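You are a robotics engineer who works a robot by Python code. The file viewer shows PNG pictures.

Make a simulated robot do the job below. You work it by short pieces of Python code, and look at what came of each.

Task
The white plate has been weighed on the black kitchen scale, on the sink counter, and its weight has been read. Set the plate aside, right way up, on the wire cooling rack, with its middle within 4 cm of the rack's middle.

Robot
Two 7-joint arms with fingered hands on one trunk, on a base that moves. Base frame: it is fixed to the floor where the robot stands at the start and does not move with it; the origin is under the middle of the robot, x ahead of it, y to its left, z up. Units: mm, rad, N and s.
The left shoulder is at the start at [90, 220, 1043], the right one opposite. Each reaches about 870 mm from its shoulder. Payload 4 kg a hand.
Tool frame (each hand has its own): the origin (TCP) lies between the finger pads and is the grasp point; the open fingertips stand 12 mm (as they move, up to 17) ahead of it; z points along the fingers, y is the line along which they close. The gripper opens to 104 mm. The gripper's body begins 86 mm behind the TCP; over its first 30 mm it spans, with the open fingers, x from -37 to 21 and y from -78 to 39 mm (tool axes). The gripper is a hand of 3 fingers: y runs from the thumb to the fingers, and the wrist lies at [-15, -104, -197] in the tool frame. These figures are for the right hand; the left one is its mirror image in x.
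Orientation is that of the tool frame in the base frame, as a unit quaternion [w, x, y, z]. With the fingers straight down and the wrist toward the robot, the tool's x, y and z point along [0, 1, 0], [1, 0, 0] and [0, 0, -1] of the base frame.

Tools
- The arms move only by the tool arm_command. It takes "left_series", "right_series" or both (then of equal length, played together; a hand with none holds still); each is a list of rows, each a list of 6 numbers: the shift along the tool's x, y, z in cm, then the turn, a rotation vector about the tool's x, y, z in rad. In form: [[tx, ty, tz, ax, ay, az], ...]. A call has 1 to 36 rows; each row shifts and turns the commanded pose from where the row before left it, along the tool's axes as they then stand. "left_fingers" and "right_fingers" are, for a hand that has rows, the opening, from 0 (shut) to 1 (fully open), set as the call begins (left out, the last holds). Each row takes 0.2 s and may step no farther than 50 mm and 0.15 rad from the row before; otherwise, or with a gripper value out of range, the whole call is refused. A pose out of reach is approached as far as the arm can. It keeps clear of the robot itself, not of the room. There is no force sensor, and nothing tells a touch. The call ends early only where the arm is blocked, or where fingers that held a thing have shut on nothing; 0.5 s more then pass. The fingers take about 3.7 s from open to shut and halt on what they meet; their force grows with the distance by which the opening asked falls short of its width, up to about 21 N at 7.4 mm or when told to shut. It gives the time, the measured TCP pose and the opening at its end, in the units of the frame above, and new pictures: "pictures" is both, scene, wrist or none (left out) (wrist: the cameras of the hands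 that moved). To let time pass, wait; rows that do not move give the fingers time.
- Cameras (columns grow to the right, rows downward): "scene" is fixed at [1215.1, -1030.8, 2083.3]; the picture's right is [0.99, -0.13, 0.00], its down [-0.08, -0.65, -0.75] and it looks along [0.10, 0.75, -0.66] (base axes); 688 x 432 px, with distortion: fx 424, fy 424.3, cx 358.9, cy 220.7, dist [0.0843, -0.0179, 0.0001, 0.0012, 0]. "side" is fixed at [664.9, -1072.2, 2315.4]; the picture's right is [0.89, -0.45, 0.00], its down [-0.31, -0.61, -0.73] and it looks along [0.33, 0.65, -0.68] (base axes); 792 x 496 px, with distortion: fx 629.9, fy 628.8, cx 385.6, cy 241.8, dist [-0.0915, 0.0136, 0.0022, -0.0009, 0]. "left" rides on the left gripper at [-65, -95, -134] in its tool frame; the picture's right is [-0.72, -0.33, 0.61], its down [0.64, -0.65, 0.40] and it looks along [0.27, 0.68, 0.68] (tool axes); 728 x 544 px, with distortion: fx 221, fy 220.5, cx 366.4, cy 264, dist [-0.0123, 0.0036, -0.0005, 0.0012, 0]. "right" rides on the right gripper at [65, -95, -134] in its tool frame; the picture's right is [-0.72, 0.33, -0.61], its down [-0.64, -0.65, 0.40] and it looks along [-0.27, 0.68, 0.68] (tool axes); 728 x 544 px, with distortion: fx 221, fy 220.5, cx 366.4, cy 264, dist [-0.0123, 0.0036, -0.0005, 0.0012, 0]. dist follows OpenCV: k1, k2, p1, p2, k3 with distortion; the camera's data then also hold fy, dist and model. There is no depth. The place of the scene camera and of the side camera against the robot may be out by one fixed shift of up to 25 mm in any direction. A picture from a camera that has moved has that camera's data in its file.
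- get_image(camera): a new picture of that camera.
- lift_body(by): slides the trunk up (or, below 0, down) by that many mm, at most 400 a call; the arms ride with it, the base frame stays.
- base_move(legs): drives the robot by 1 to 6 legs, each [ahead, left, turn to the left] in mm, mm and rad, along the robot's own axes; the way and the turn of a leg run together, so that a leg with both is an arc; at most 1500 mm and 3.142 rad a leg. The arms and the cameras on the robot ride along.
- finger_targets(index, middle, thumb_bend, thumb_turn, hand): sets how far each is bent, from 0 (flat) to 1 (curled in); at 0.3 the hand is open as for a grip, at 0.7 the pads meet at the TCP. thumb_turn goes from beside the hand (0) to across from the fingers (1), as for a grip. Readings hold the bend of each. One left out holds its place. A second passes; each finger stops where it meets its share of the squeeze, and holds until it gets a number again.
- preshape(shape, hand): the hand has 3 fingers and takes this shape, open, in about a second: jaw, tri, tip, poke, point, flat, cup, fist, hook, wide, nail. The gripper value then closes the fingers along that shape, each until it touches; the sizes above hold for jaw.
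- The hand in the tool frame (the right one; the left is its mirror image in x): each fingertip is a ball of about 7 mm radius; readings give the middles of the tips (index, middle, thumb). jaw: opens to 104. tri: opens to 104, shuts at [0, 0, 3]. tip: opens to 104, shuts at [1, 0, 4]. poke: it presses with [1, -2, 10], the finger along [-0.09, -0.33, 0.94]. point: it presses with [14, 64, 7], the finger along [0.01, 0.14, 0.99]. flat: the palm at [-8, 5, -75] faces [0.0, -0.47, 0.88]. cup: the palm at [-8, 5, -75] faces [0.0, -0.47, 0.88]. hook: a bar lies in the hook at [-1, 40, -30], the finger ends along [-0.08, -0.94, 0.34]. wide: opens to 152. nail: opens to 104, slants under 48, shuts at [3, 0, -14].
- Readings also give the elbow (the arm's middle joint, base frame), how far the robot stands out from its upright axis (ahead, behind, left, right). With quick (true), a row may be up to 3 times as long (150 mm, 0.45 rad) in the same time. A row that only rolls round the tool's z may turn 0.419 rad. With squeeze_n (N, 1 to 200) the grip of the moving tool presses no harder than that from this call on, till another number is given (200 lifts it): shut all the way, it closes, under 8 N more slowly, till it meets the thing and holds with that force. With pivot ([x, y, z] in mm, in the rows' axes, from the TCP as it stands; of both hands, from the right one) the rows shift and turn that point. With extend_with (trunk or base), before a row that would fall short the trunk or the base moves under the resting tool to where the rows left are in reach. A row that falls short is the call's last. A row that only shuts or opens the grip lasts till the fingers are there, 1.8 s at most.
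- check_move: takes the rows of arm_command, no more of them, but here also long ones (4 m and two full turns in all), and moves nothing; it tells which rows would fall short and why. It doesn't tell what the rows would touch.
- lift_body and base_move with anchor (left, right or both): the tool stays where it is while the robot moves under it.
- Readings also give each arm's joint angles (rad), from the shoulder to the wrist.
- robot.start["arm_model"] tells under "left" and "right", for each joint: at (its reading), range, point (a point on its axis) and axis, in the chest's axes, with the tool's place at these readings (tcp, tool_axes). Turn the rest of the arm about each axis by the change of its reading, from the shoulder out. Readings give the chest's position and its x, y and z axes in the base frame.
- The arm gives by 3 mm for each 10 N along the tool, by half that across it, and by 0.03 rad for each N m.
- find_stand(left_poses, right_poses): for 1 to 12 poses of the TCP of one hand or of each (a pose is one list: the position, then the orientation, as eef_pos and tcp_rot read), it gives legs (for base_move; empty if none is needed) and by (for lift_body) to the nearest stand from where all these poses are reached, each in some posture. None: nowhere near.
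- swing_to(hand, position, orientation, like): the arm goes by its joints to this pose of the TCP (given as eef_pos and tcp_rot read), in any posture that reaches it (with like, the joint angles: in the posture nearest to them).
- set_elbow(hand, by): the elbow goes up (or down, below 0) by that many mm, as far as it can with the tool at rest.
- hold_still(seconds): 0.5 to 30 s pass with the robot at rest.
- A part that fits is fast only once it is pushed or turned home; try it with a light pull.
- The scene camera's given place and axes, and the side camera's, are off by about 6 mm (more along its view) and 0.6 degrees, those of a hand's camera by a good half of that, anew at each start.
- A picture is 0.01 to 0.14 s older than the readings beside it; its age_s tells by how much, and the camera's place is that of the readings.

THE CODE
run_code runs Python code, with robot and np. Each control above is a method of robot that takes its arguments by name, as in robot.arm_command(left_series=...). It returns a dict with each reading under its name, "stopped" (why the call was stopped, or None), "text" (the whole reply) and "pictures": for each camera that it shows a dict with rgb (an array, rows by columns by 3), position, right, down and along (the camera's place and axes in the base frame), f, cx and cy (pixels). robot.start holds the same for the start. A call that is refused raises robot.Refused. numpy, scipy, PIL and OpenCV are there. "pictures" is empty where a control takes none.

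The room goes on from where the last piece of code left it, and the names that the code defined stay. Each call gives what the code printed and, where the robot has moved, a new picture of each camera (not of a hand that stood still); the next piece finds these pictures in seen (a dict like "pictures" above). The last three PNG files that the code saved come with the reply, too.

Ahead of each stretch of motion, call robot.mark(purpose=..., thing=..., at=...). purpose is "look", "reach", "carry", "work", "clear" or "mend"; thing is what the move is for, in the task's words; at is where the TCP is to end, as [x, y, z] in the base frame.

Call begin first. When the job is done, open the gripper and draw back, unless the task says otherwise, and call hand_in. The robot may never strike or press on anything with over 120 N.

Request:
begin()

```text
The code runs in /workdir/runs/start0.
time: 0.0
left_eef_pos: [494.2, 198.3, 1119.4]
left_tcp_rot: [-0.001, 0.707, 0.707, 0.0]
left_finger_gap: 104.0
left_shape: jaw
left_bend: [0.3, 0.3, 0.3, 0.97]
left_fingertips: [[-6.6, 58.0, 3.6], [11.4, 59.0, 4.5], [0.9, -59.0, 2.1]]
left_joint angles: [1.431, 1.161, -0.447, 1.969, 1.419, -1.974, 0.99]
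left_elbow: [310.0, 445.0, 1108.8]
right_eef_pos: [580.6, -192.0, 1150.4]
right_tcp_rot: [0.0, 0.707, 0.707, 0.0]
right_finger_gap: 103.7
right_shape: jaw
right_bend: [0.3, 0.3, 0.3, 0.97]
right_fingertips: [[7.1, 58.2, 3.2], [-10.9, 59.1, 4.5], [0.4, -58.9, 2.4]]
right_joint angles: [1.655, 1.101, -0.74, 1.607, -1.773, 1.808, -2.337]
right_elbow: [323.7, -414.5, 1154.0]
trunk travel left (down, up): [-441.0, 499.0]
robot x, y, heading: [0.3, 5.7, -0.002]
stands out: [656.0, 343.0, 524.0, 490.0]
chest position: [1.8, -0.0, 1025.2]
chest axes: [[1.0, 0.0, -0.0026], [0.0, 1.0, -0.0001], [0.0026, 0.0001, 1.0]]
at 0 s; pictures: scene, right, left, side
```

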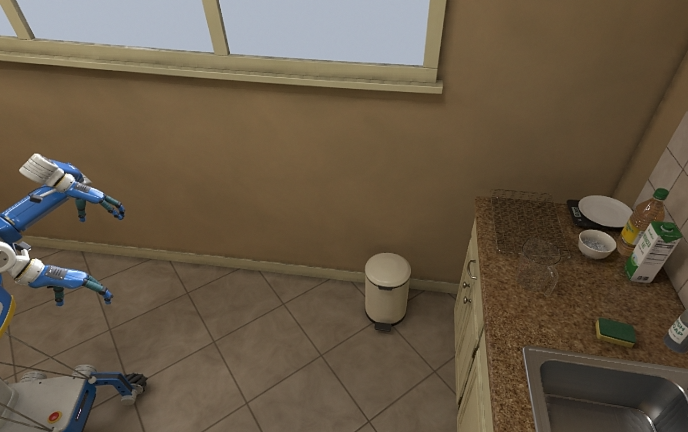

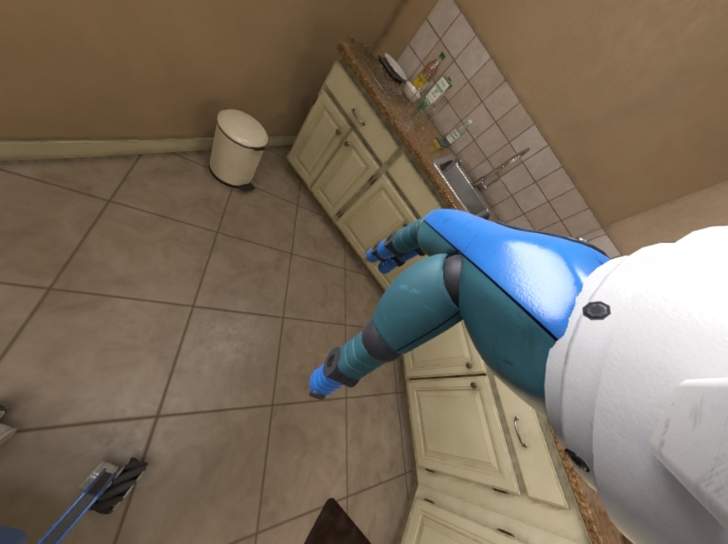

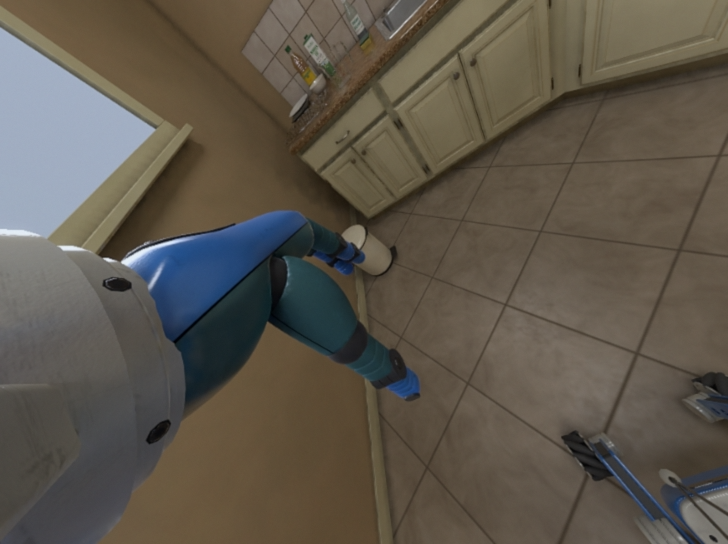

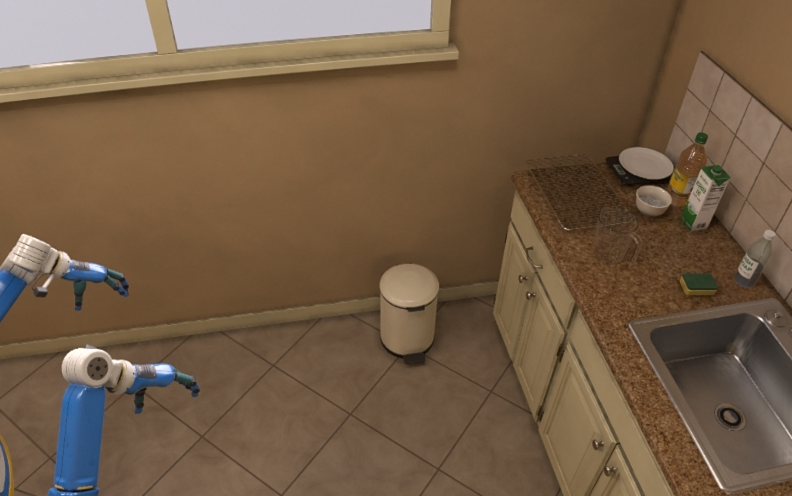

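```python
import cv2, json
from PIL import Image
S=robot.start
print(S.keys())
P=S['pictures']
for k,v in P.items():
    print(k,{a:b for a,b in v.items() if a!='rgb'})
print(S['arm_model'])
def crop(p,box,sc,name,grid=False):
    im=Image.fromarray(np.asarray(p['rgb'] if isinstance(p,dict) else p).astype(np.uint8)).crop(box)
    im=im.resize((im.width*sc,im.height*sc),Image.BICUBIC)
    im.save(name)
crop(P['scene'],(460,160,688,320),5,'a.png')
crop(P['side'],(500,110,792,300),4,'b.png')
```

```text
dict_keys(['stopped', 'text', 'time', 'left_eef_pos', 'left_tcp_rot', 'left_finger_gap', 'left_shape', 'left_bend', 'left_fingertips', 'left_joint angles', 'left_elbow', 'right_eef_pos', 'right_tcp_rot', 'right_finger_gap', 'right_shape', 'right_bend', 'right_fingertips', 'right_joint angles', 'right_elbow', 'trunk travel left (down, up)', 'robot x, y, heading', 'stands out', 'chest position', 'chest axes', 'pictures', 'arm_model'])
scene {'position': array([ 1215.1, -1030.8,  2083.3]), 'right': array([ 0.9918, -0.1276,  0.    ]), 'down': array([-0.0841, -0.6535, -0.7522]), 'along': array([ 0.096 ,  0.7461, -0.6589]), 'f': 424.0, 'cx': 358.9, 'cy': 220.7, 'fy': 424.3, 'dist': array([ 0.0843, -0.0179,  0.0001,  0.0012,  0.    ]), 'model': 'radial', 'age_s': 0.091}
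right {'position': array([ 486.9, -125.6, 1284.2]), 'right': array([ 0.3255, -0.7195,  0.6135]), 'down': array([-0.653 , -0.6403, -0.4045]), 'along': array([ 0.6838, -0.2689, -0.6782]), 'f': 221.0, 'cx': 366.4, 'cy': 264.0, 'fy': 220.5, 'dist': array([-0.0123,  0.0036, -0.0005,  0.0012,  0.    ]), 'model': 'radial', 'age_s': 0.075}
left {'position': array([ 399.7,  134.2, 1253.2]), 'right': array([-0.3255, -0.7175, -0.6159]), 'down': array([-0.652 ,  0.642 , -0.4034]), 'along': array([ 0.6847,  0.2703, -0.6768]), 'f': 221.0, 'cx': 366.4, 'cy': 264.0, 'fy': 220.5, 'dist': array([-0.0123,  0.0036, -0.0005,  0.0012,  0.    ]), 'model': 'radial', 'age_s': 0.086}
side {'position': array([  664.9, -1072.2,  2315.4]), 'right': array([ 0.8945, -0.4471,  0.    ]), 'down': array([-0.3057, -0.6116, -0.7297]), 'along': array([ 0.3263,  0.6527, -0.6837]), 'f': 629.9, 'cx': 385.6, 'cy': 241.8, 'fy': 628.8, 'dist': array([-0.0915,  0.0136,  0.0022, -0.0009,  0.    ]), 'model': 'radial', 'age_s': 0.09}
{'left': {'at': [1.43065, 1.16082, -0.44611, 1.96838, 1.41808, -1.97432, 0.99047], 'range': [[-1.15192, 2.96706], [-0.40143, 2.56563], [-2.56563, 2.56563], [0.03491, 2.51327], [-2.86234, 2.86234], [-2.00713, 2.00713], [-3.00197, 3.00197]], 'point': [[67.3, 154.9, 1.1], [87.7, 219.6, 18.1], [149.7, 291.8, 31.5], [307.6, 444.5, 84.4], [347.4, 380.4, 159.9], [382.9, 213.0, 294.2], [416.2, 213.0, 250.5]], 'axis': [[0.0008, -0.9553, -0.2956], [0.1372, -0.2927, 0.9463], [-0.645, -0.7514, -0.1389], [0.619, -0.4072, -0.6716], [-0.1634, 0.7696, -0.6172], [-0.6651, -0.548, -0.5072], [-0.6059, -0.0009, 0.7955]], 'slides': [False, False, False, False, False, False, False], 'tcp': [488.4, 198.1, 97.5], 'tool_axes': [[-0.0002, 1.0, 0.0009], [1.0, 0.0002, 0.0052], [0.0052, 0.0009, -1.0]]}, 'right': {'at':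 [1.65492, 1.102, -0.73932, 1.60675, -1.77273, 1.80799, -2.33647], 'range': [[-1.15192, 2.96706], [-0.40143, 2.56563], [-2.56563, 2.56563], [0.03491, 2.51327], [-2.86234, 2.86234], [-2.00713, 2.00713], [-3.00197, 3.00197]], 'point': [[67.3, -155.1, 1.0], [87.8, -218.5, 22.5], [154.3, -282.8, 48.4], [321.9, -412.4, 127.1], [383.4, -360.0, 196.7], [469.1, -207.5, 326.2], [502.4, -207.5, 282.4]], 'axis': [[-0.0008, -0.9554, 0.2954], [0.0866, -0.2944, -0.9518], [0.6921, -0.6694, 0.27], [-0.5879, -0.3056, 0.749], [0.3938, 0.7007, 0.5949], [-0.5744, 0.6929, -0.4358], [0.605, 0.0007, -0.7963]], 'slides': [False, False, False, False, False, False, False], 'tcp': [574.3, -192.3, 129.4], 'tool_axes': [[-0.0006, 1.0, 0.0004], [1.0, 0.0006, 0.0039], [0.0039, 0.0004, -1.0]]}}
at 0 s; pictures: a.png, b.png
```

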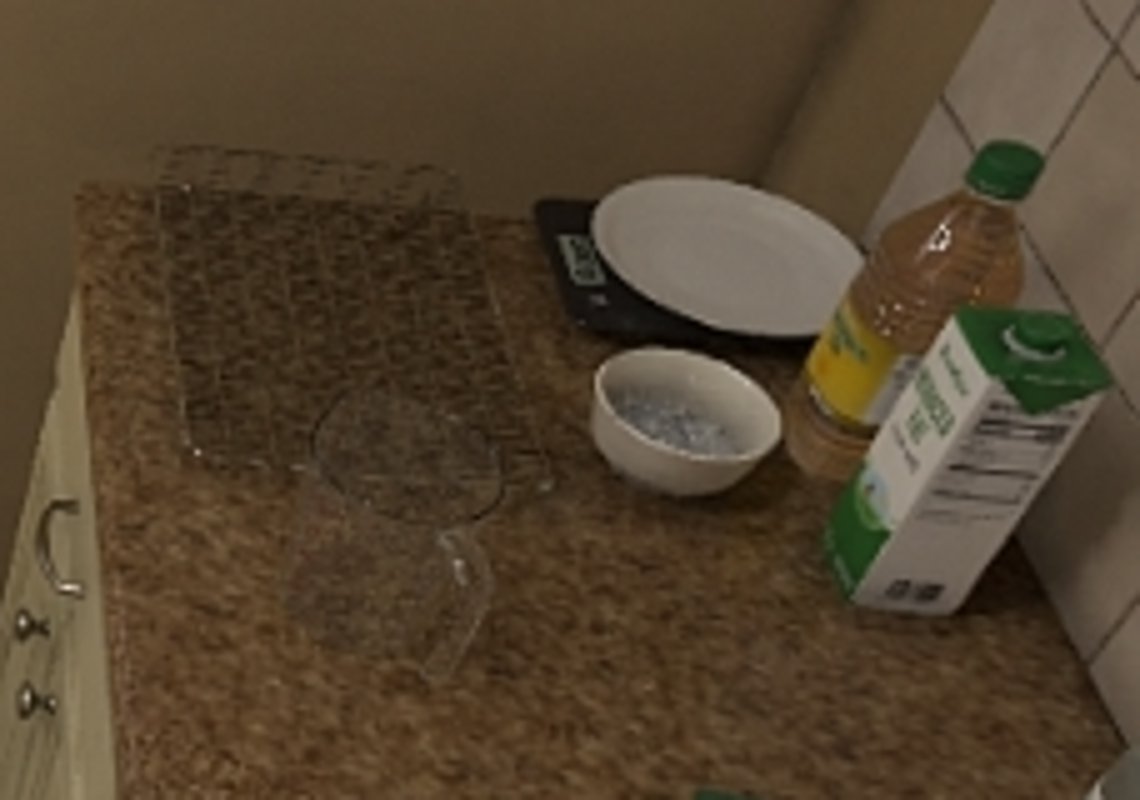

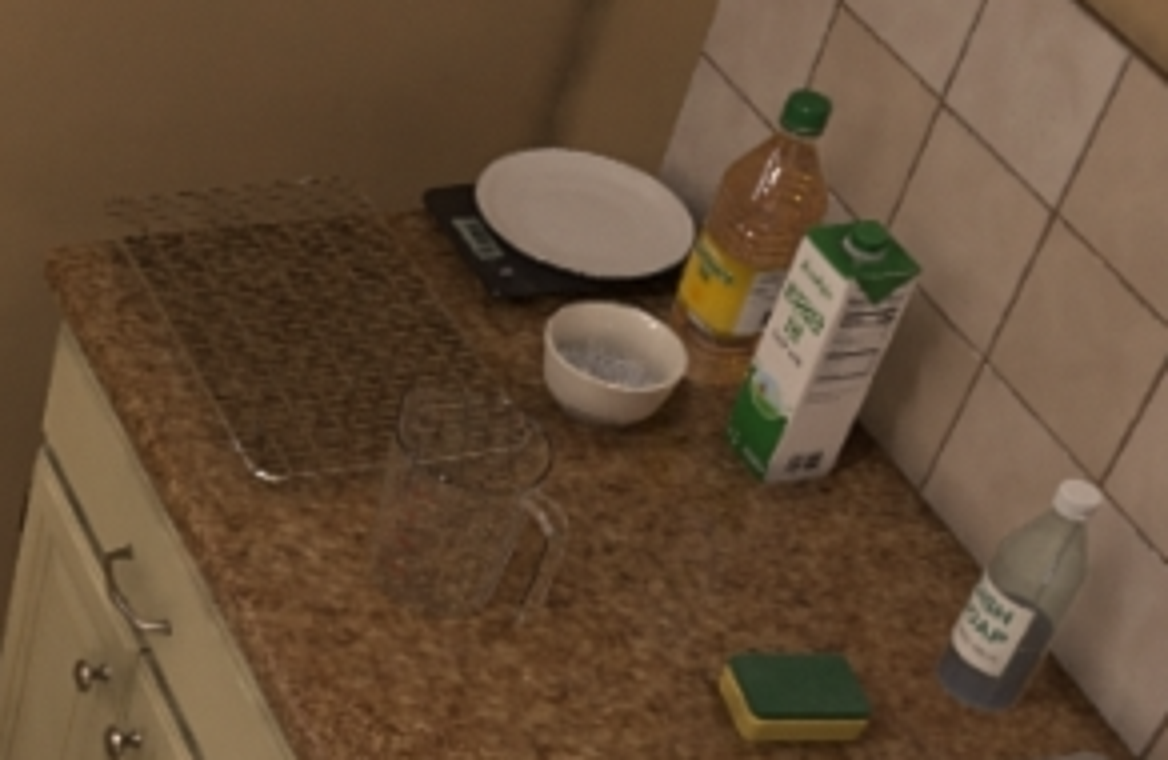

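```python
def avg(cam,n=10):
    L=[robot.get_image(camera=cam)['pictures'][cam] for i in range(n)]
    p=dict(L[-1]); p['rgb']=np.mean([l['rgb'].astype(float) for l in L],0)
    return p
sc=avg('scene'); sd=avg('side')
def Kof(p): return np.array([[p['f'],0,p['cx']],[0,p.get('fy',p['f']),p['cy']],[0,0,1.]])
def Rof(p): return np.array([p['right'],p['down'],p['along']])
def ray(p,uv):
    q=cv2.undistortPoints(np.array(uv,float).reshape(-1,1,2),Kof(p),np.array(p['dist'],float)).reshape(-1,2)
    d=np.c_[q,np.ones(len(q))]@Rof(p)
    d/=np.linalg.norm(d,axis=1)[:,None]
    return d if np.ndim(uv)>1 else d[0]
def proj(p,X):
    X=np.atleast_2d(np.array(X,float))
    c=(X-p['position'])@Rof(p).T
    uv,_=cv2.projectPoints(c,np.zeros(3),np.zeros(3),Kof(p),np.array(p['dist'],float))
    return uv.reshape(-1,2)
def onz(p,uv,z):
    d=ray(p,uv); o=np.array(p['position'])
    if d.ndim==1: return o+d*(z-o[2])/d[2]
    return o+d*((z-o[2])/d[:,2])[:,None]
def tri(obs):
    A=np.zeros((3,3));b=np.zeros(3)
    for p,uv in obs:
        d=ray(p,uv);M=np.eye(3)-np.outer(d,d);A+=M;b+=M@p['position']
    X=np.linalg.solve(A,b)
    return X,[float(np.round(np.linalg.norm(proj(p,X)[0]-uv),1)) for p,uv in obs]
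def crop(p,box,sc,name,gain=1.0,pts=None,gamma=1.0):
    a=np.asarray(p['rgb'] if isinstance(p,dict) else p).astype(float)
    a=np.clip(255*(a*gain/255)**gamma,0,255)
    im=Image.fromarray(a.astype(np.uint8)).crop(box)
    im=np.array(im.resize((im.width*sc,im.height*sc),Image.BICUBIC))
    if pts is not None:
        for u,v in pts:
            cv2.circle(im,(int(round((u-box[0]+.5)*sc)),int(round((v-box[1]+.5)*sc))),1,(255,0,0),-1)
    Image.fromarray(im).save(name)
a=lambda x,y:np.array([460+x/5-.5,160+y/5-.5])
b=lambda x,y:np.array([500+x/4-.5,110+y/4-.5])
np.set_printoptions(precision=3,suppress=True)
for n,u,v in [('counter corner',a(80,183),b(48,252)),('bottle cap',a(1010,156),b(808,100)),('carton cap',a(1043,328),b(871,233)),('scale far front',a(535,200),b(424,191)),('scale near front',a(578,325),b(492,290)),('button',a(598,300),b(506,271)),('bowl',a(687,403),b(616,346)),('rack near front',a(194,452),b(262,474)),('carton bottom',a(853,603),b(765,482)),('knob',a(26,624),b(86,675)),('plate',a(730,256),b(585,212))]:
    print(n,*tri([(sc,u),(sd,v)]))
crop(sc,(470,175,650,275),7,'a.png',1.5)
crop(sd,(505,135,705,245),6,'b.png',1.5)
```

```text
counter corner [1924.152  398.223  909.35 ] [0.1, 0.1]
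bottle cap [2350.998  -11.287 1202.798] [0.2, 0.2]
carton cap [2303.056 -136.365 1166.937] [0.1, 0.1]
scale far front [2269.163  281.131  946.456] [0.3, 0.3]
scale near front [2250.955  157.366  918.65 ] [0.7, 0.8]
button [2253.98   151.961  946.499] [0.1, 0.1]
bowl [2218.633   -8.108  988.721] [0.1, 0.1]
rack near front [1884.224   38.859  934.594] [0.4, 0.4]
carton bottom [2278.403 -150.523  924.396] [0.2, 0.3]
knob [1846.035  153.041  605.696] [0.1, 0.1]
plate [2370.083  175.794  960.275] [0.2, 0.1]
at 0 s; pictures: a.png, b.png
```

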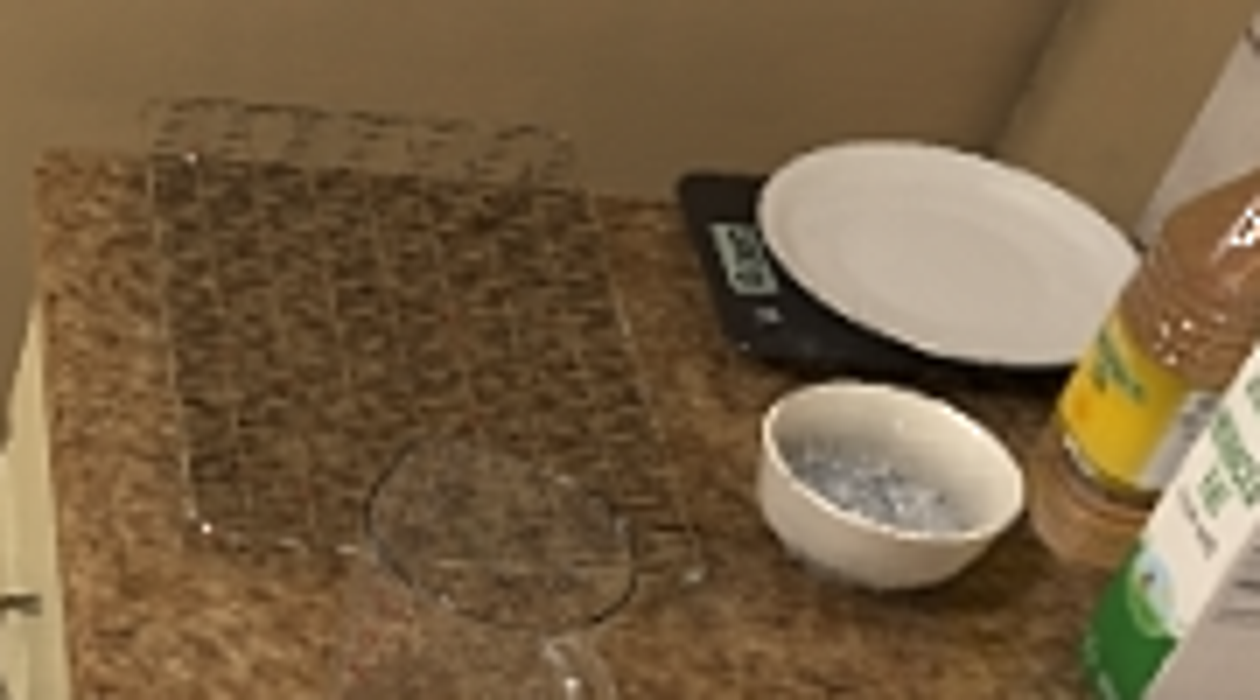

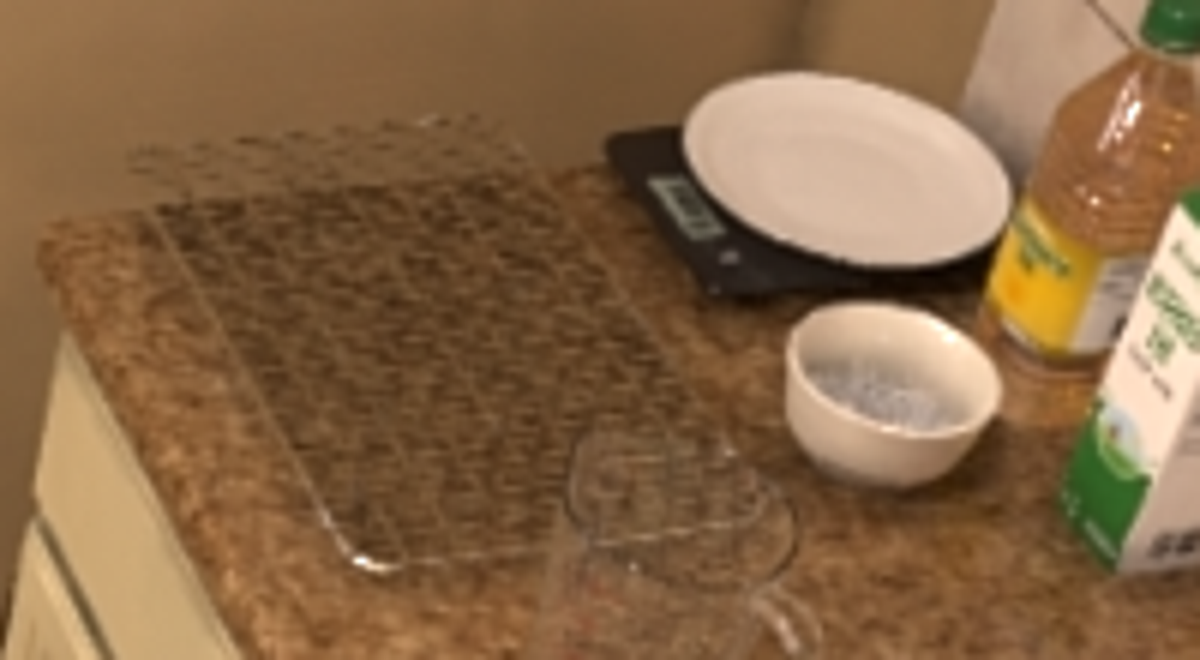

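```python
from scipy.optimize import least_squares
from scipy.ndimage import map_coordinates
def topdown(p,z,xr,yr,res,name,gain=1.4,step=50):
    # picture: up = +x, left = +y
    xs=np.arange(xr[1],xr[0],-res); ys=np.arange(yr[1],yr[0],-res)
    X,Y=np.meshgrid(xs,ys,indexing='ij')
    W=np.c_[X.ravel(),Y.ravel(),np.full(X.size,z)]
    uv=proj(p,W).reshape(*X.shape,2).astype(np.float32)
    bad=(((W-p['position'])@p['along'])<=0).reshape(X.shape); uv[bad]=-10
    im=cv2.remap(np.clip(p['rgb']*gain,0,255).astype(np.uint8),uv[...,0],uv[...,1],cv2.INTER_CUBIC)
    ov=im.copy()
    for x in range(int(np.ceil(xr[0]/step))*step,xr[1],step):
        r=int((xr[1]-x)/res); cv2.line(ov,(0,r),(im.shape[1],r),(0,255,255),1); cv2.putText(im,str(x),(2,r-2),0,.4,(255,255,0));cv2.putText(ov,str(x),(2,r-2),0,.4,(255,255,0))
    for y in range(int(np.ceil(yr[0]/step))*step,yr[1],step):
        c=int((yr[1]-y)/res); cv2.line(ov,(c,0),(c,im.shape[0]),(0,255,255),1); cv2.putText(im,str(y),(c+2,12),0,.4,(255,255,0));cv2.putText(ov,str(y),(c+2,12),0,.4,(255,255,0))
    im=(0.75*im+0.25*ov).astype(np.uint8)
    Image.fromarray(im).save(name)
topdown(sd,938,(1750,2600),(-300,550),0.9,'a.png')
topdown(sc,938,(1750,2600),(-300,550),0.9,'b.png')
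topdown(sc,0,(-200,2400),(-800,1400),2.5,'c.png',step=200)
a=lambda x,y:np.array([470+x/7-.5,175+y/7-.5])
b=lambda x,y:np.array([505+x/6-.5,135+y/6-.5])
ea=[a(*q) for q in [(757,205),(780,167),(830,146),(890,140),(960,149),(1030,173),(1090,206),(1130,243),(1070,363),(1010,366),(940,354),(870,327),(810,287),(770,245)]]
eb=[b(*q) for q in [(682,137),(698,100),(740,78),(800,71),(870,83),(940,114),(990,156),(1012,200),(995,243),(950,263),(890,268),(820,256),(750,225),(700,180)]]
def fitc(pts):
    r=least_squares(lambda c:np.linalg.norm(pts[:,:2]-c[:2],axis=1)-c[2],[*pts[:,:2].mean(0),90]);return r.x,np.std(r.fun)
for z in (940,950,960,970,980):
    print(z,fitc(onz(sc,ea,z)),fitc(onz(sd,eb,z)))
```

```text
940 (array([2393.23 ,  201.264,  102.493]), np.float64(1.1566095739808695)) (array([2396.295,  196.557,  103.09 ]), np.float64(1.887215513983695))
950 (array([2382.925,  190.488,  101.596]), np.float64(1.146493160318788)) (array([2383.707,  187.332,  102.341]), np.float64(1.8734943018709649))
960 (array([2372.62 ,  179.711,  100.7  ]), np.float64(1.1363767466566932)) (array([2371.118,  178.108,  101.591]), np.float64(1.8597730897582445))
970 (array([2362.316,  168.935,   99.803]), np.float64(1.126260332994656)) (array([2358.53 ,  168.883,  100.842]), np.float64(1.8460518776455161))
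980 (array([2352.011,  158.158,   98.907]), np.float64(1.116143919332689)) (array([2345.942,  159.658,  100.092]), np.float64(1.8323306655327292))
at 0 s; pictures: a.png, b.png, c.png
```

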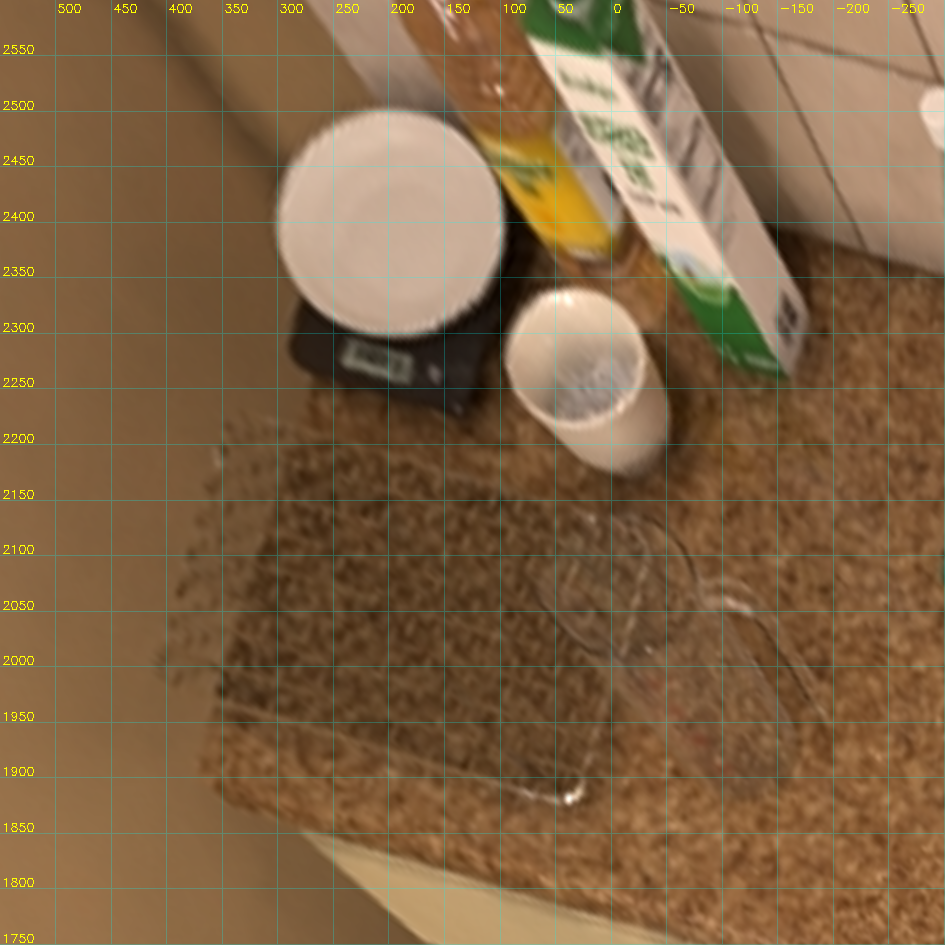

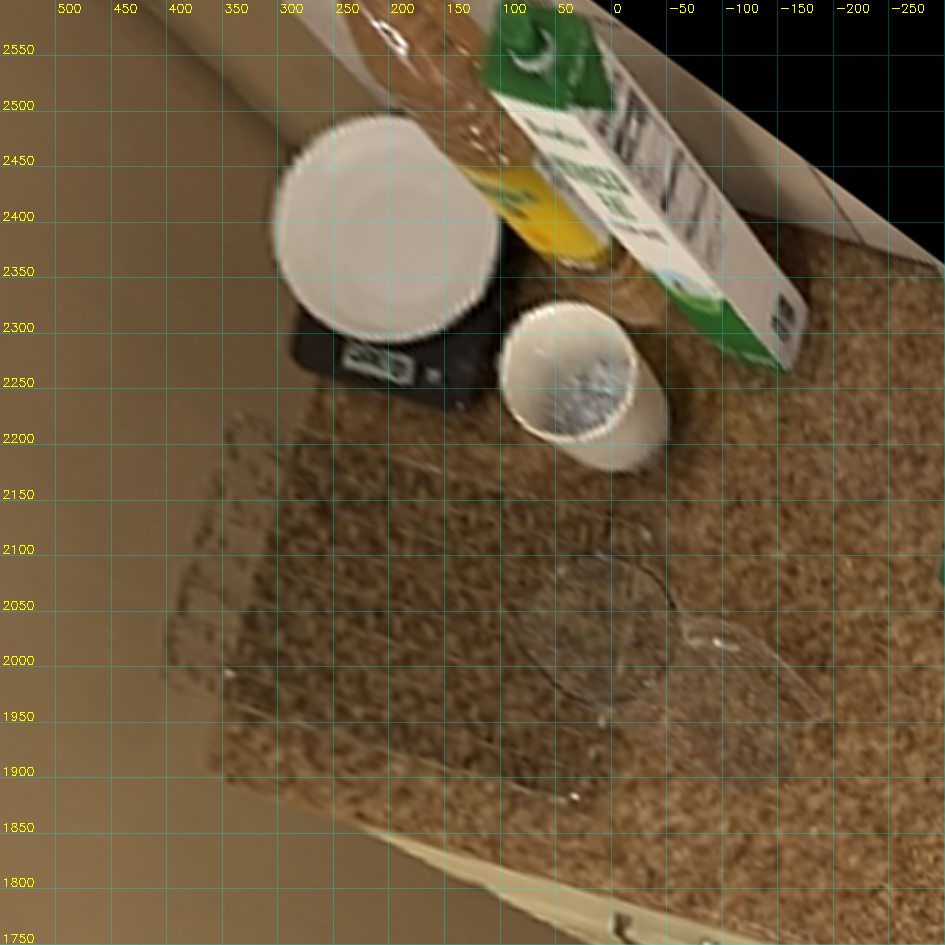

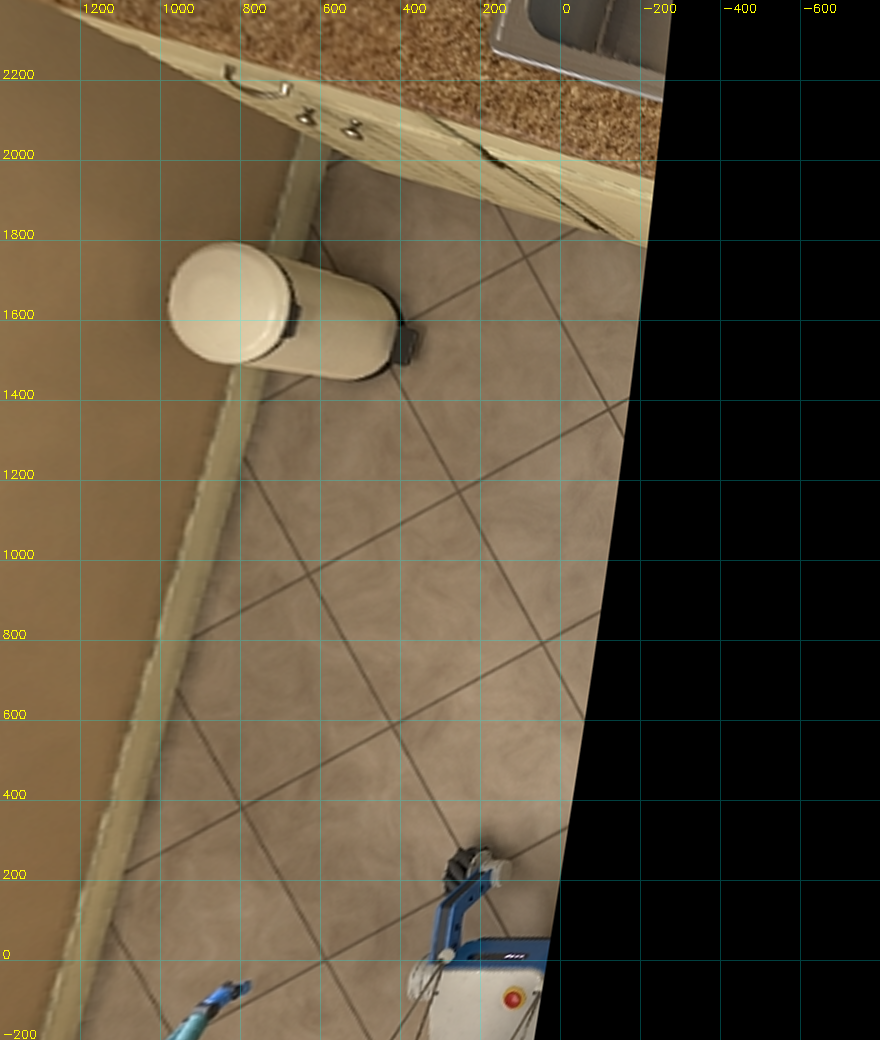

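```python
lf=avg('left',6); rt=avg('right',6)
crop(sd,(0,220,220,430),5,'a.png',1.4)
crop(sc,(0,140,160,320),6,'b.png',1.4)
crop(rt,(280,30,520,410),3,'c.png',1.3)
TH=-0.275
U=np.array([np.cos(TH),np.sin(TH),0]);V=np.array([-np.sin(TH),np.cos(TH),0]);Z=np.array([0,0,1.])
RM=np.array([U,V,Z])
for n,u,v in [('sill',(442,88),(458,54)),('bin top',(388,268),(409,284)),('pedal',(383,329),(415,360)),('sink corner',(523,348),(629,323))]:
    X,e=tri([(sc,u),(sd,v)]);print(n,X,RM@X,e)
print(onz(sd,[(0,358),(380,310),(495,294)],0)@RM.T)
print(onz(sd,[(512,174),(577,305),(672,494)],915)@RM.T)
print(onz(sd,[(715,215),(760,268),(790,302)],915)@RM.T)
from scipy.spatial.transform import Rotation as Rot
def Rq(q): return Rot.from_quat([q[1],q[2],q[3],q[0]]).as_matrix()
def qR(R): 
    q=Rot.from_matrix(R).as_quat(); return [q[3],q[0],q[1],q[2]]
for h in('left','right'):
    T=np.array(S[h+'_fingertips'])@Rq(S[h+'_tcp_rot']).T+S[h+'_eef_pos']
    print(h,proj(sc,T),proj(sd,T))
```

```text
sill [1761.99   576.669 1342.231] [1539.191 1033.464 1342.231] [0.2, 0.2]
bin top [1578.337  530.679  340.125] [1374.927  939.331  340.125] [0.2, 0.2]
pedal [1534.764  371.992   11.101] [1376.082  774.775   11.101] [0.8, 1.0]
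sink corner [1808.126 -360.555  917.58 ] [1838.093  143.984  917.58 ] [0.3, 0.3]
[[-506.104 1139.994    0.   ]
 [1277.59  1108.031    0.   ]
 [1855.922 1102.652    0.   ]]
[[1739.542  890.439  915.   ]
 [1717.186  241.627  915.   ]
 [1706.718 -353.121  915.   ]]
[[2372.813  537.494  915.   ]
 [2373.549  271.749  915.   ]
 [2379.009  121.807  915.   ]]
left [[121.764 216.236]
 [123.689 213.045]
 [ 84.662 217.277]] [[128.567 294.762]
 [127.84  290.27 ]
 [ 82.22  307.4  ]]
right [[111.172 293.662]
 [109.589 299.151]
 [ 62.399 300.465]] [[194.54  386.211]
 [197.143 392.653]
 [142.14  408.326]]
at 0 s; pictures: a.png, b.png, c.png
```

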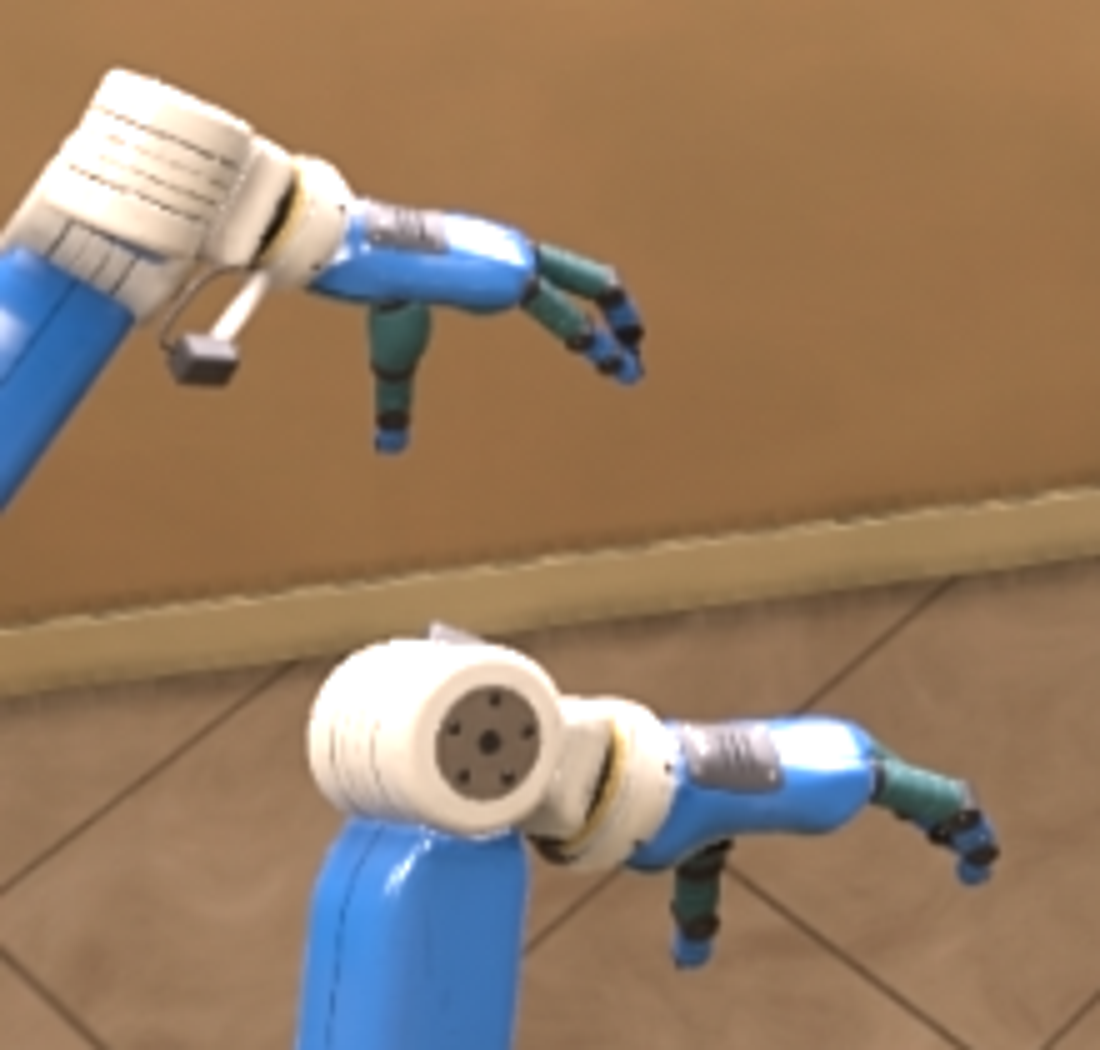

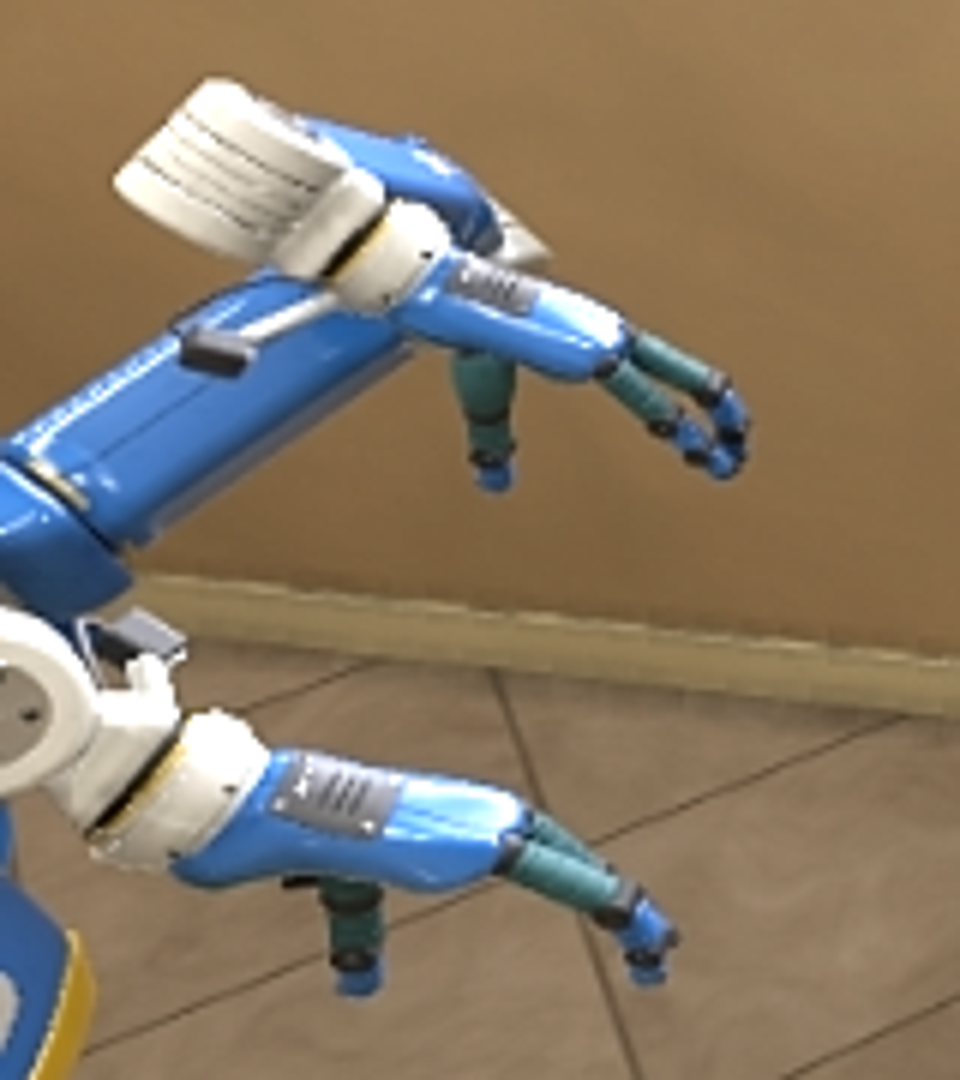

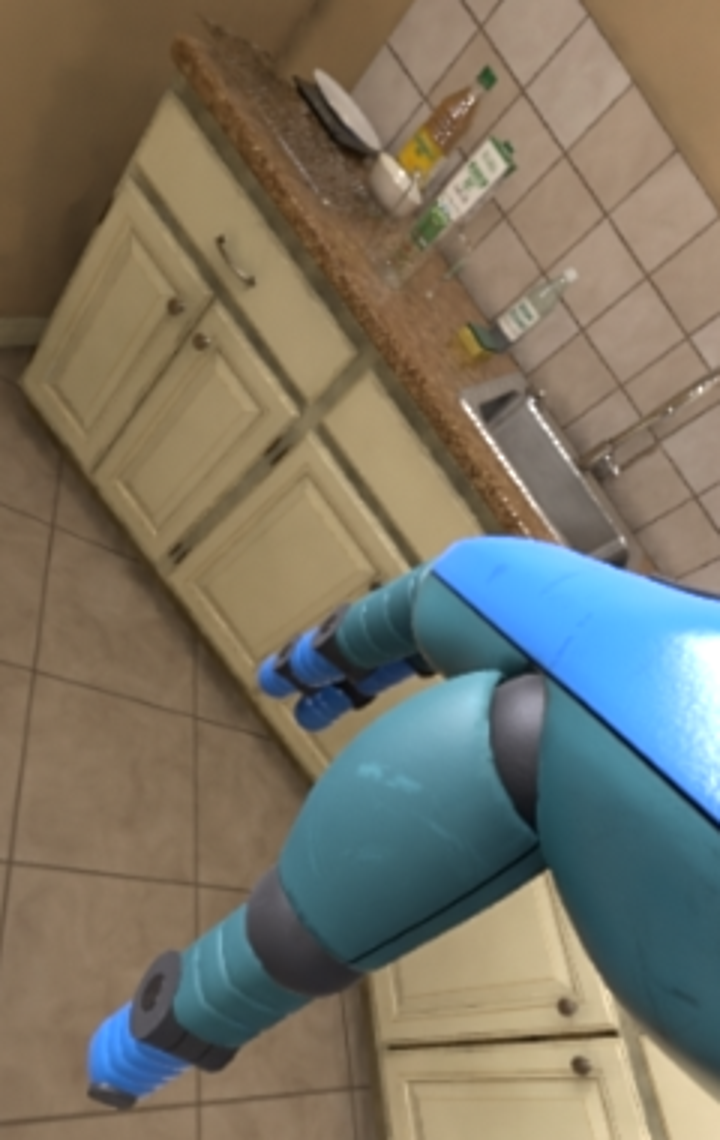

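```python
TH=-0.29
U=np.array([np.cos(TH),np.sin(TH),0]);V=np.array([-np.sin(TH),np.cos(TH),0]);RM=np.array([U,V,Z])
topdown(lf,50,(-400,600),(-500,600),1.3,'a.png',step=100)
topdown(rt,0,(-200,2200),(-1500,1200),3,'b.png',step=200)
topdown(lf,0,(-200,2200),(-1500,1200),3,'c.png',step=200)
for n,X in [('plate',(2372,179,960)),('rack',(2050,182,938)),('pedal',(1535,355,0)),('bin',(1572,515,0)),('corner',(1924,398,910)),('knob',(1846,153,605)),('bowl',(2219,-8,988)),('bottle',(2351,-11,1200))]: print(n,RM@X)
print(onz(sd,[(512,174),(577,305),(672,494)],915)@RM.T)
print(onz(rt,[(287,158),(335,222),(383,290),(405,400),(416,480)],0)@RM.T)
```

```text
plate [2221.769  849.804  960.   ]
rack [1912.357  760.602  938.   ]
pedal [1369.391  779.113    0.   ]
bin [1359.094  943.012    0.   ]
corner [1729.852  931.553  910.   ]
knob [1725.168  674.479  605.   ]
bowl [2128.631  626.862  988.   ]
bottle [2255.977  661.733 1200.   ]
[[1725.991  916.431  915.   ]
 [1713.368  267.356  915.   ]
 [1711.823 -327.481  915.   ]]
[[ 1885.355  1002.315     0.   ]
 [ 1888.325   345.808     0.   ]
 [ 1860.312  -361.412     0.   ]
 [ 1359.56  -1016.786     0.   ]
 [ 1063.696 -1330.989     0.   ]]
at 0 s; pictures: a.png, b.png, c.png
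```

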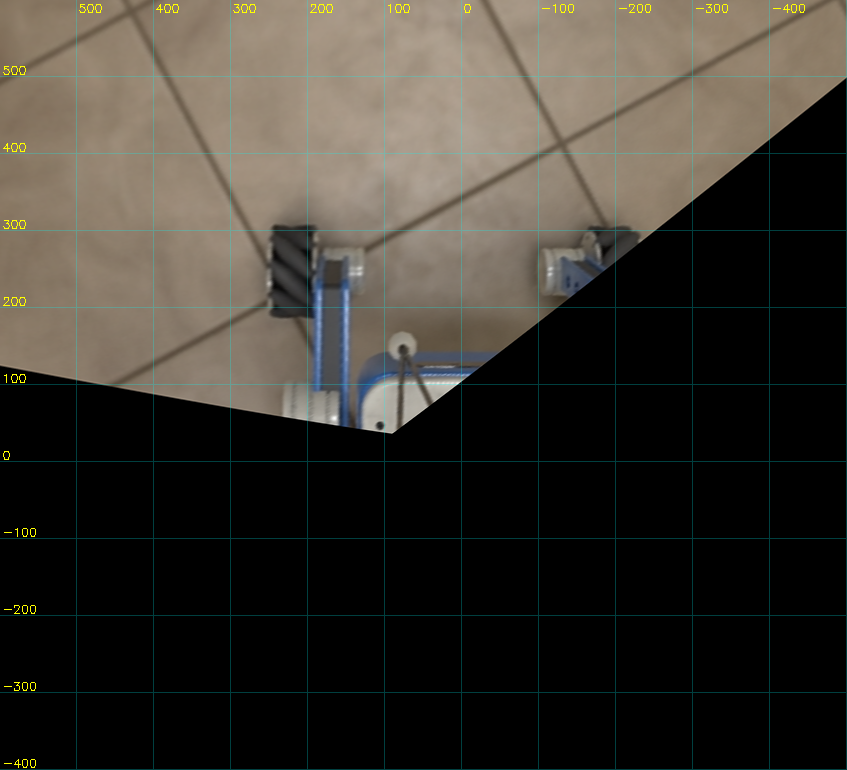

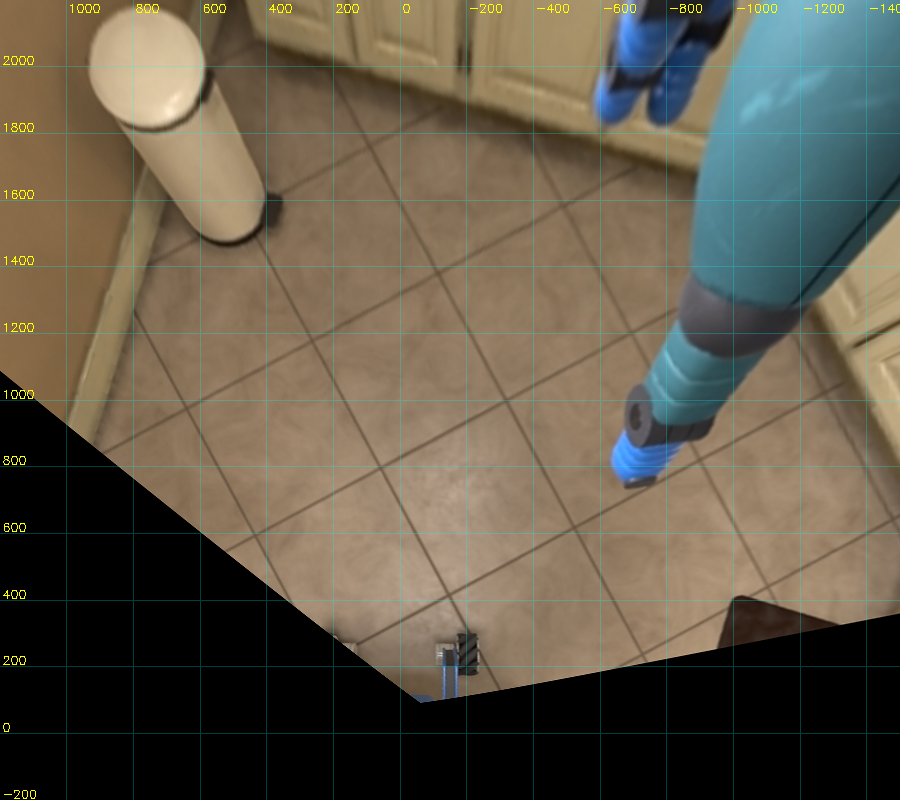

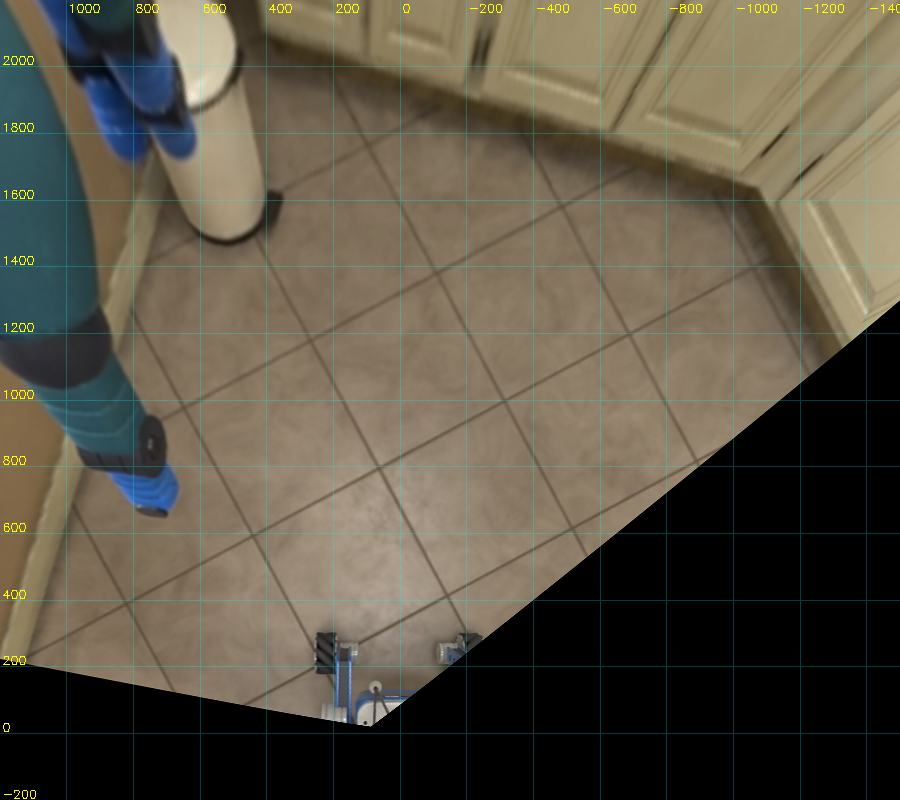

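```python
AM=S['arm_model']
def fk(h,q):
    m=AM[h];R=np.eye(3);t=np.zeros(3);pts=[]
    for i in range(7):
        p=np.array(m['point'][i]);ax=np.array(m['axis'][i]);ax/=np.linalg.norm(ax)
        pts.append(R@p+t)
        Ri=Rot.from_rotvec(ax*(q[i]-m['at'][i])).as_matrix()
        t=R@(p-Ri@p)+t;R=R@Ri
    return R@np.array(m['tcp'])+t,R@np.array(m['tool_axes']).T,np.array(pts)
def ik(h,p,R,q0):
    rg=np.array(AM[h]['range'])
    def f(q):
        a,b,_=fk(h,q)
        return np.r_[(a-p),300*Rot.from_matrix(b@R.T).as_rotvec(),3*(q-q0)]
    r=least_squares(f,np.clip(q0,rg[:,0]+1e-3,rg[:,1]-1e-3),bounds=(rg[:,0],rg[:,1]))
    return r.x,np.linalg.norm(r.fun[:6])
def Rtool(beta,yaw,thumb_under=True):
    # in room axes
    b=np.radians(beta);y=np.radians(yaw)
    f=np.array([np.cos(y),np.sin(y),0])
    z=f*np.cos(b)-Z*np.sin(b); yy=f*np.sin(b)+Z*np.cos(b)
    if not thumb_under: yy=-yy
    return np.c_[np.cross(yy,z),yy,z]
from scipy.spatial.transform import Slerp
def track(h,q,p1,R1,n=15):
    p0,R0,_=fk(h,q); sl=Slerp([0,1],Rot.from_matrix([R0,R1])); em=0
    for s in np.linspace(0,1,n+1)[1:]:
        q,e=ik(h,p0+(p1-p0)*s,sl(s).as_matrix(),q); em=max(e,em)
    return q,em
for lift in (0,100,180):
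    ch=np.array([1390,460,1025+lift])
    for yaw in (0,-30):
        f=np.array([np.cos(np.radians(yaw)),np.sin(np.radians(yaw)),0])
        q=np.array(AM['left']['at'])
        for c in ([2222,850,955],[1912,760,955]):
            q,e=track('left',q,np.array(c)-88*f-ch,Rtool(45,yaw))
            pts=fk('left',q)[2]+ch
            print(lift,yaw,q,round(e,1),pts[3].round(),pts[5].round())
```

```text
0 0 [ 0.618  1.131 -0.339  1.611  0.512 -0.563  0.719] 0.0 [1622.  952.  940.] [1921.  865. 1021.]
0 0 [-1.152  1.626  0.965  2.513 -0.031 -0.616  1.762] 52.5 [1396.  995. 1095.] [1654.  817. 1023.]
0 -30 [ 0.789  0.884  0.086  0.949  1.741 -0.966 -0.997] 0.0 [1682.  903.  927.] [1969. 1014. 1021.]
0 -30 [-0.306  0.859  0.699  2.298  1.685 -0.853 -0.387] 0.0 [1395.  938.  838.] [1659.  924. 1021.]
100 0 [ 0.483  1.001 -0.346  1.545  0.264 -0.418  0.824] 0.0 [1609.  936.  988.] [1921.  865. 1021.]
100 0 [-1.152  1.999  0.415  2.513 -0.708 -1.117  2.332] 24.2 [1498.  984. 1228.] [1627.  791. 1006.]
100 -30 [ 0.699  0.787  0.107  0.853  1.828 -0.931 -1.238] 0.1 [1675.  887.  989.] [1968. 1014. 1021.]
100 -30 [-0.439  0.758  0.506  2.228  1.761 -0.7   -0.742] 0.0 [1354.  910.  920.] [1659.  924. 1021.]
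180 0 [ 0.412  0.86  -0.331  1.421  0.063 -0.282  0.878] 0.0 [1603.  910. 1025.] [1921.  865. 1021.]
180 0 [-0.587  0.686 -0.007  2.473 -0.289 -0.482  0.9  ] 0.0 [1307.  877.  993.] [1611.  775. 1021.]
180 -30 [ 0.711  0.706  0.13   0.633  1.912 -0.956 -1.509] 0.1 [1685.  867. 1057.] [1968. 1014. 1021.]
180 -30 [-0.462  0.663  0.368  2.102  1.858 -0.667 -1.056] 0.0 [1342.  884.  980.] [1659.  924. 1021.]
at 0 s; pictures: none, as the robot has not moved
```

```python
print('jug',RM@tri([(sc,a(497,527)),(sd,b(683,507))])[0])
goal=RM.T@np.array([1365,460,0])
robot.mark(purpose="reach",thing="white plate",at=(RM.T@np.array([1365+494,460+195,1119])).tolist())
r=robot.base_move(legs=[[700,100,-0.288]])
x,y,h=r['robot x, y, heading'];print(r['stopped'],x,y,h)
d=goal[:2]-[x,y]
leg=[float(d@[np.cos(h),np.sin(h)]),float(d@[-np.sin(h),np.cos(h)]),float(TH-h)]
print(leg)
if not r['stopped']:
    r=robot.base_move(legs=[leg]);print(r['text'])
```

```text
jug [1886.527  445.063 1076.905]
None 707.1 -8.3 -0.299
[682.6328305607558, 271.91123066112823, 0.009000000000000008]
time: 8.7
left_eef_pos: [1971.2, 106.8, 1117.1]
left_tcp_rot: [-0.001, 0.801, 0.599, 0.0]
left_finger_gap: 104.0
left_shape: jaw
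left_bend: [0.3, 0.3, 0.3, 0.97]
left_fingertips: [[-6.6, 58.0, 3.6], [11.4, 59.0, 4.5], [0.9, -59.0, 2.1]]
left_joint angles: [1.431, 1.161, -0.447, 1.967, 1.419, -1.976, 0.991]
left_elbow: [1865.2, 393.3, 1107.4]
right_eef_pos: [1942.4, -291.6, 1150.6]
right_tcp_rot: [-0.001, 0.8, 0.599, -0.002]
right_finger_gap: 103.7
right_shape: jaw
right_bend: [0.3, 0.3, 0.3, 0.97]
right_fingertips: [[7.1, 58.2, 3.2], [-10.9, 59.1, 4.5], [0.4, -58.9, 2.4]]
right_joint angles: [1.655, 1.101, -0.74, 1.606, -1.773, 1.808, -2.337]
right_elbow: [1634.0, -428.3, 1151.5]
trunk travel left (down, up): [-441.0, 499.0]
robot x, y, heading: [1440.4, 62.2, -0.292]
stands out: [657.0, 339.0, 524.0, 490.0]
chest position: [1442.2, 57.1, 1025.0]
chest axes: [[0.959, -0.2835, -0.0032], [0.2835, 0.959, -0.0002], [0.0031, -0.0007, 1.0]]
at 9 s; pictures: scene, right, left, side
```

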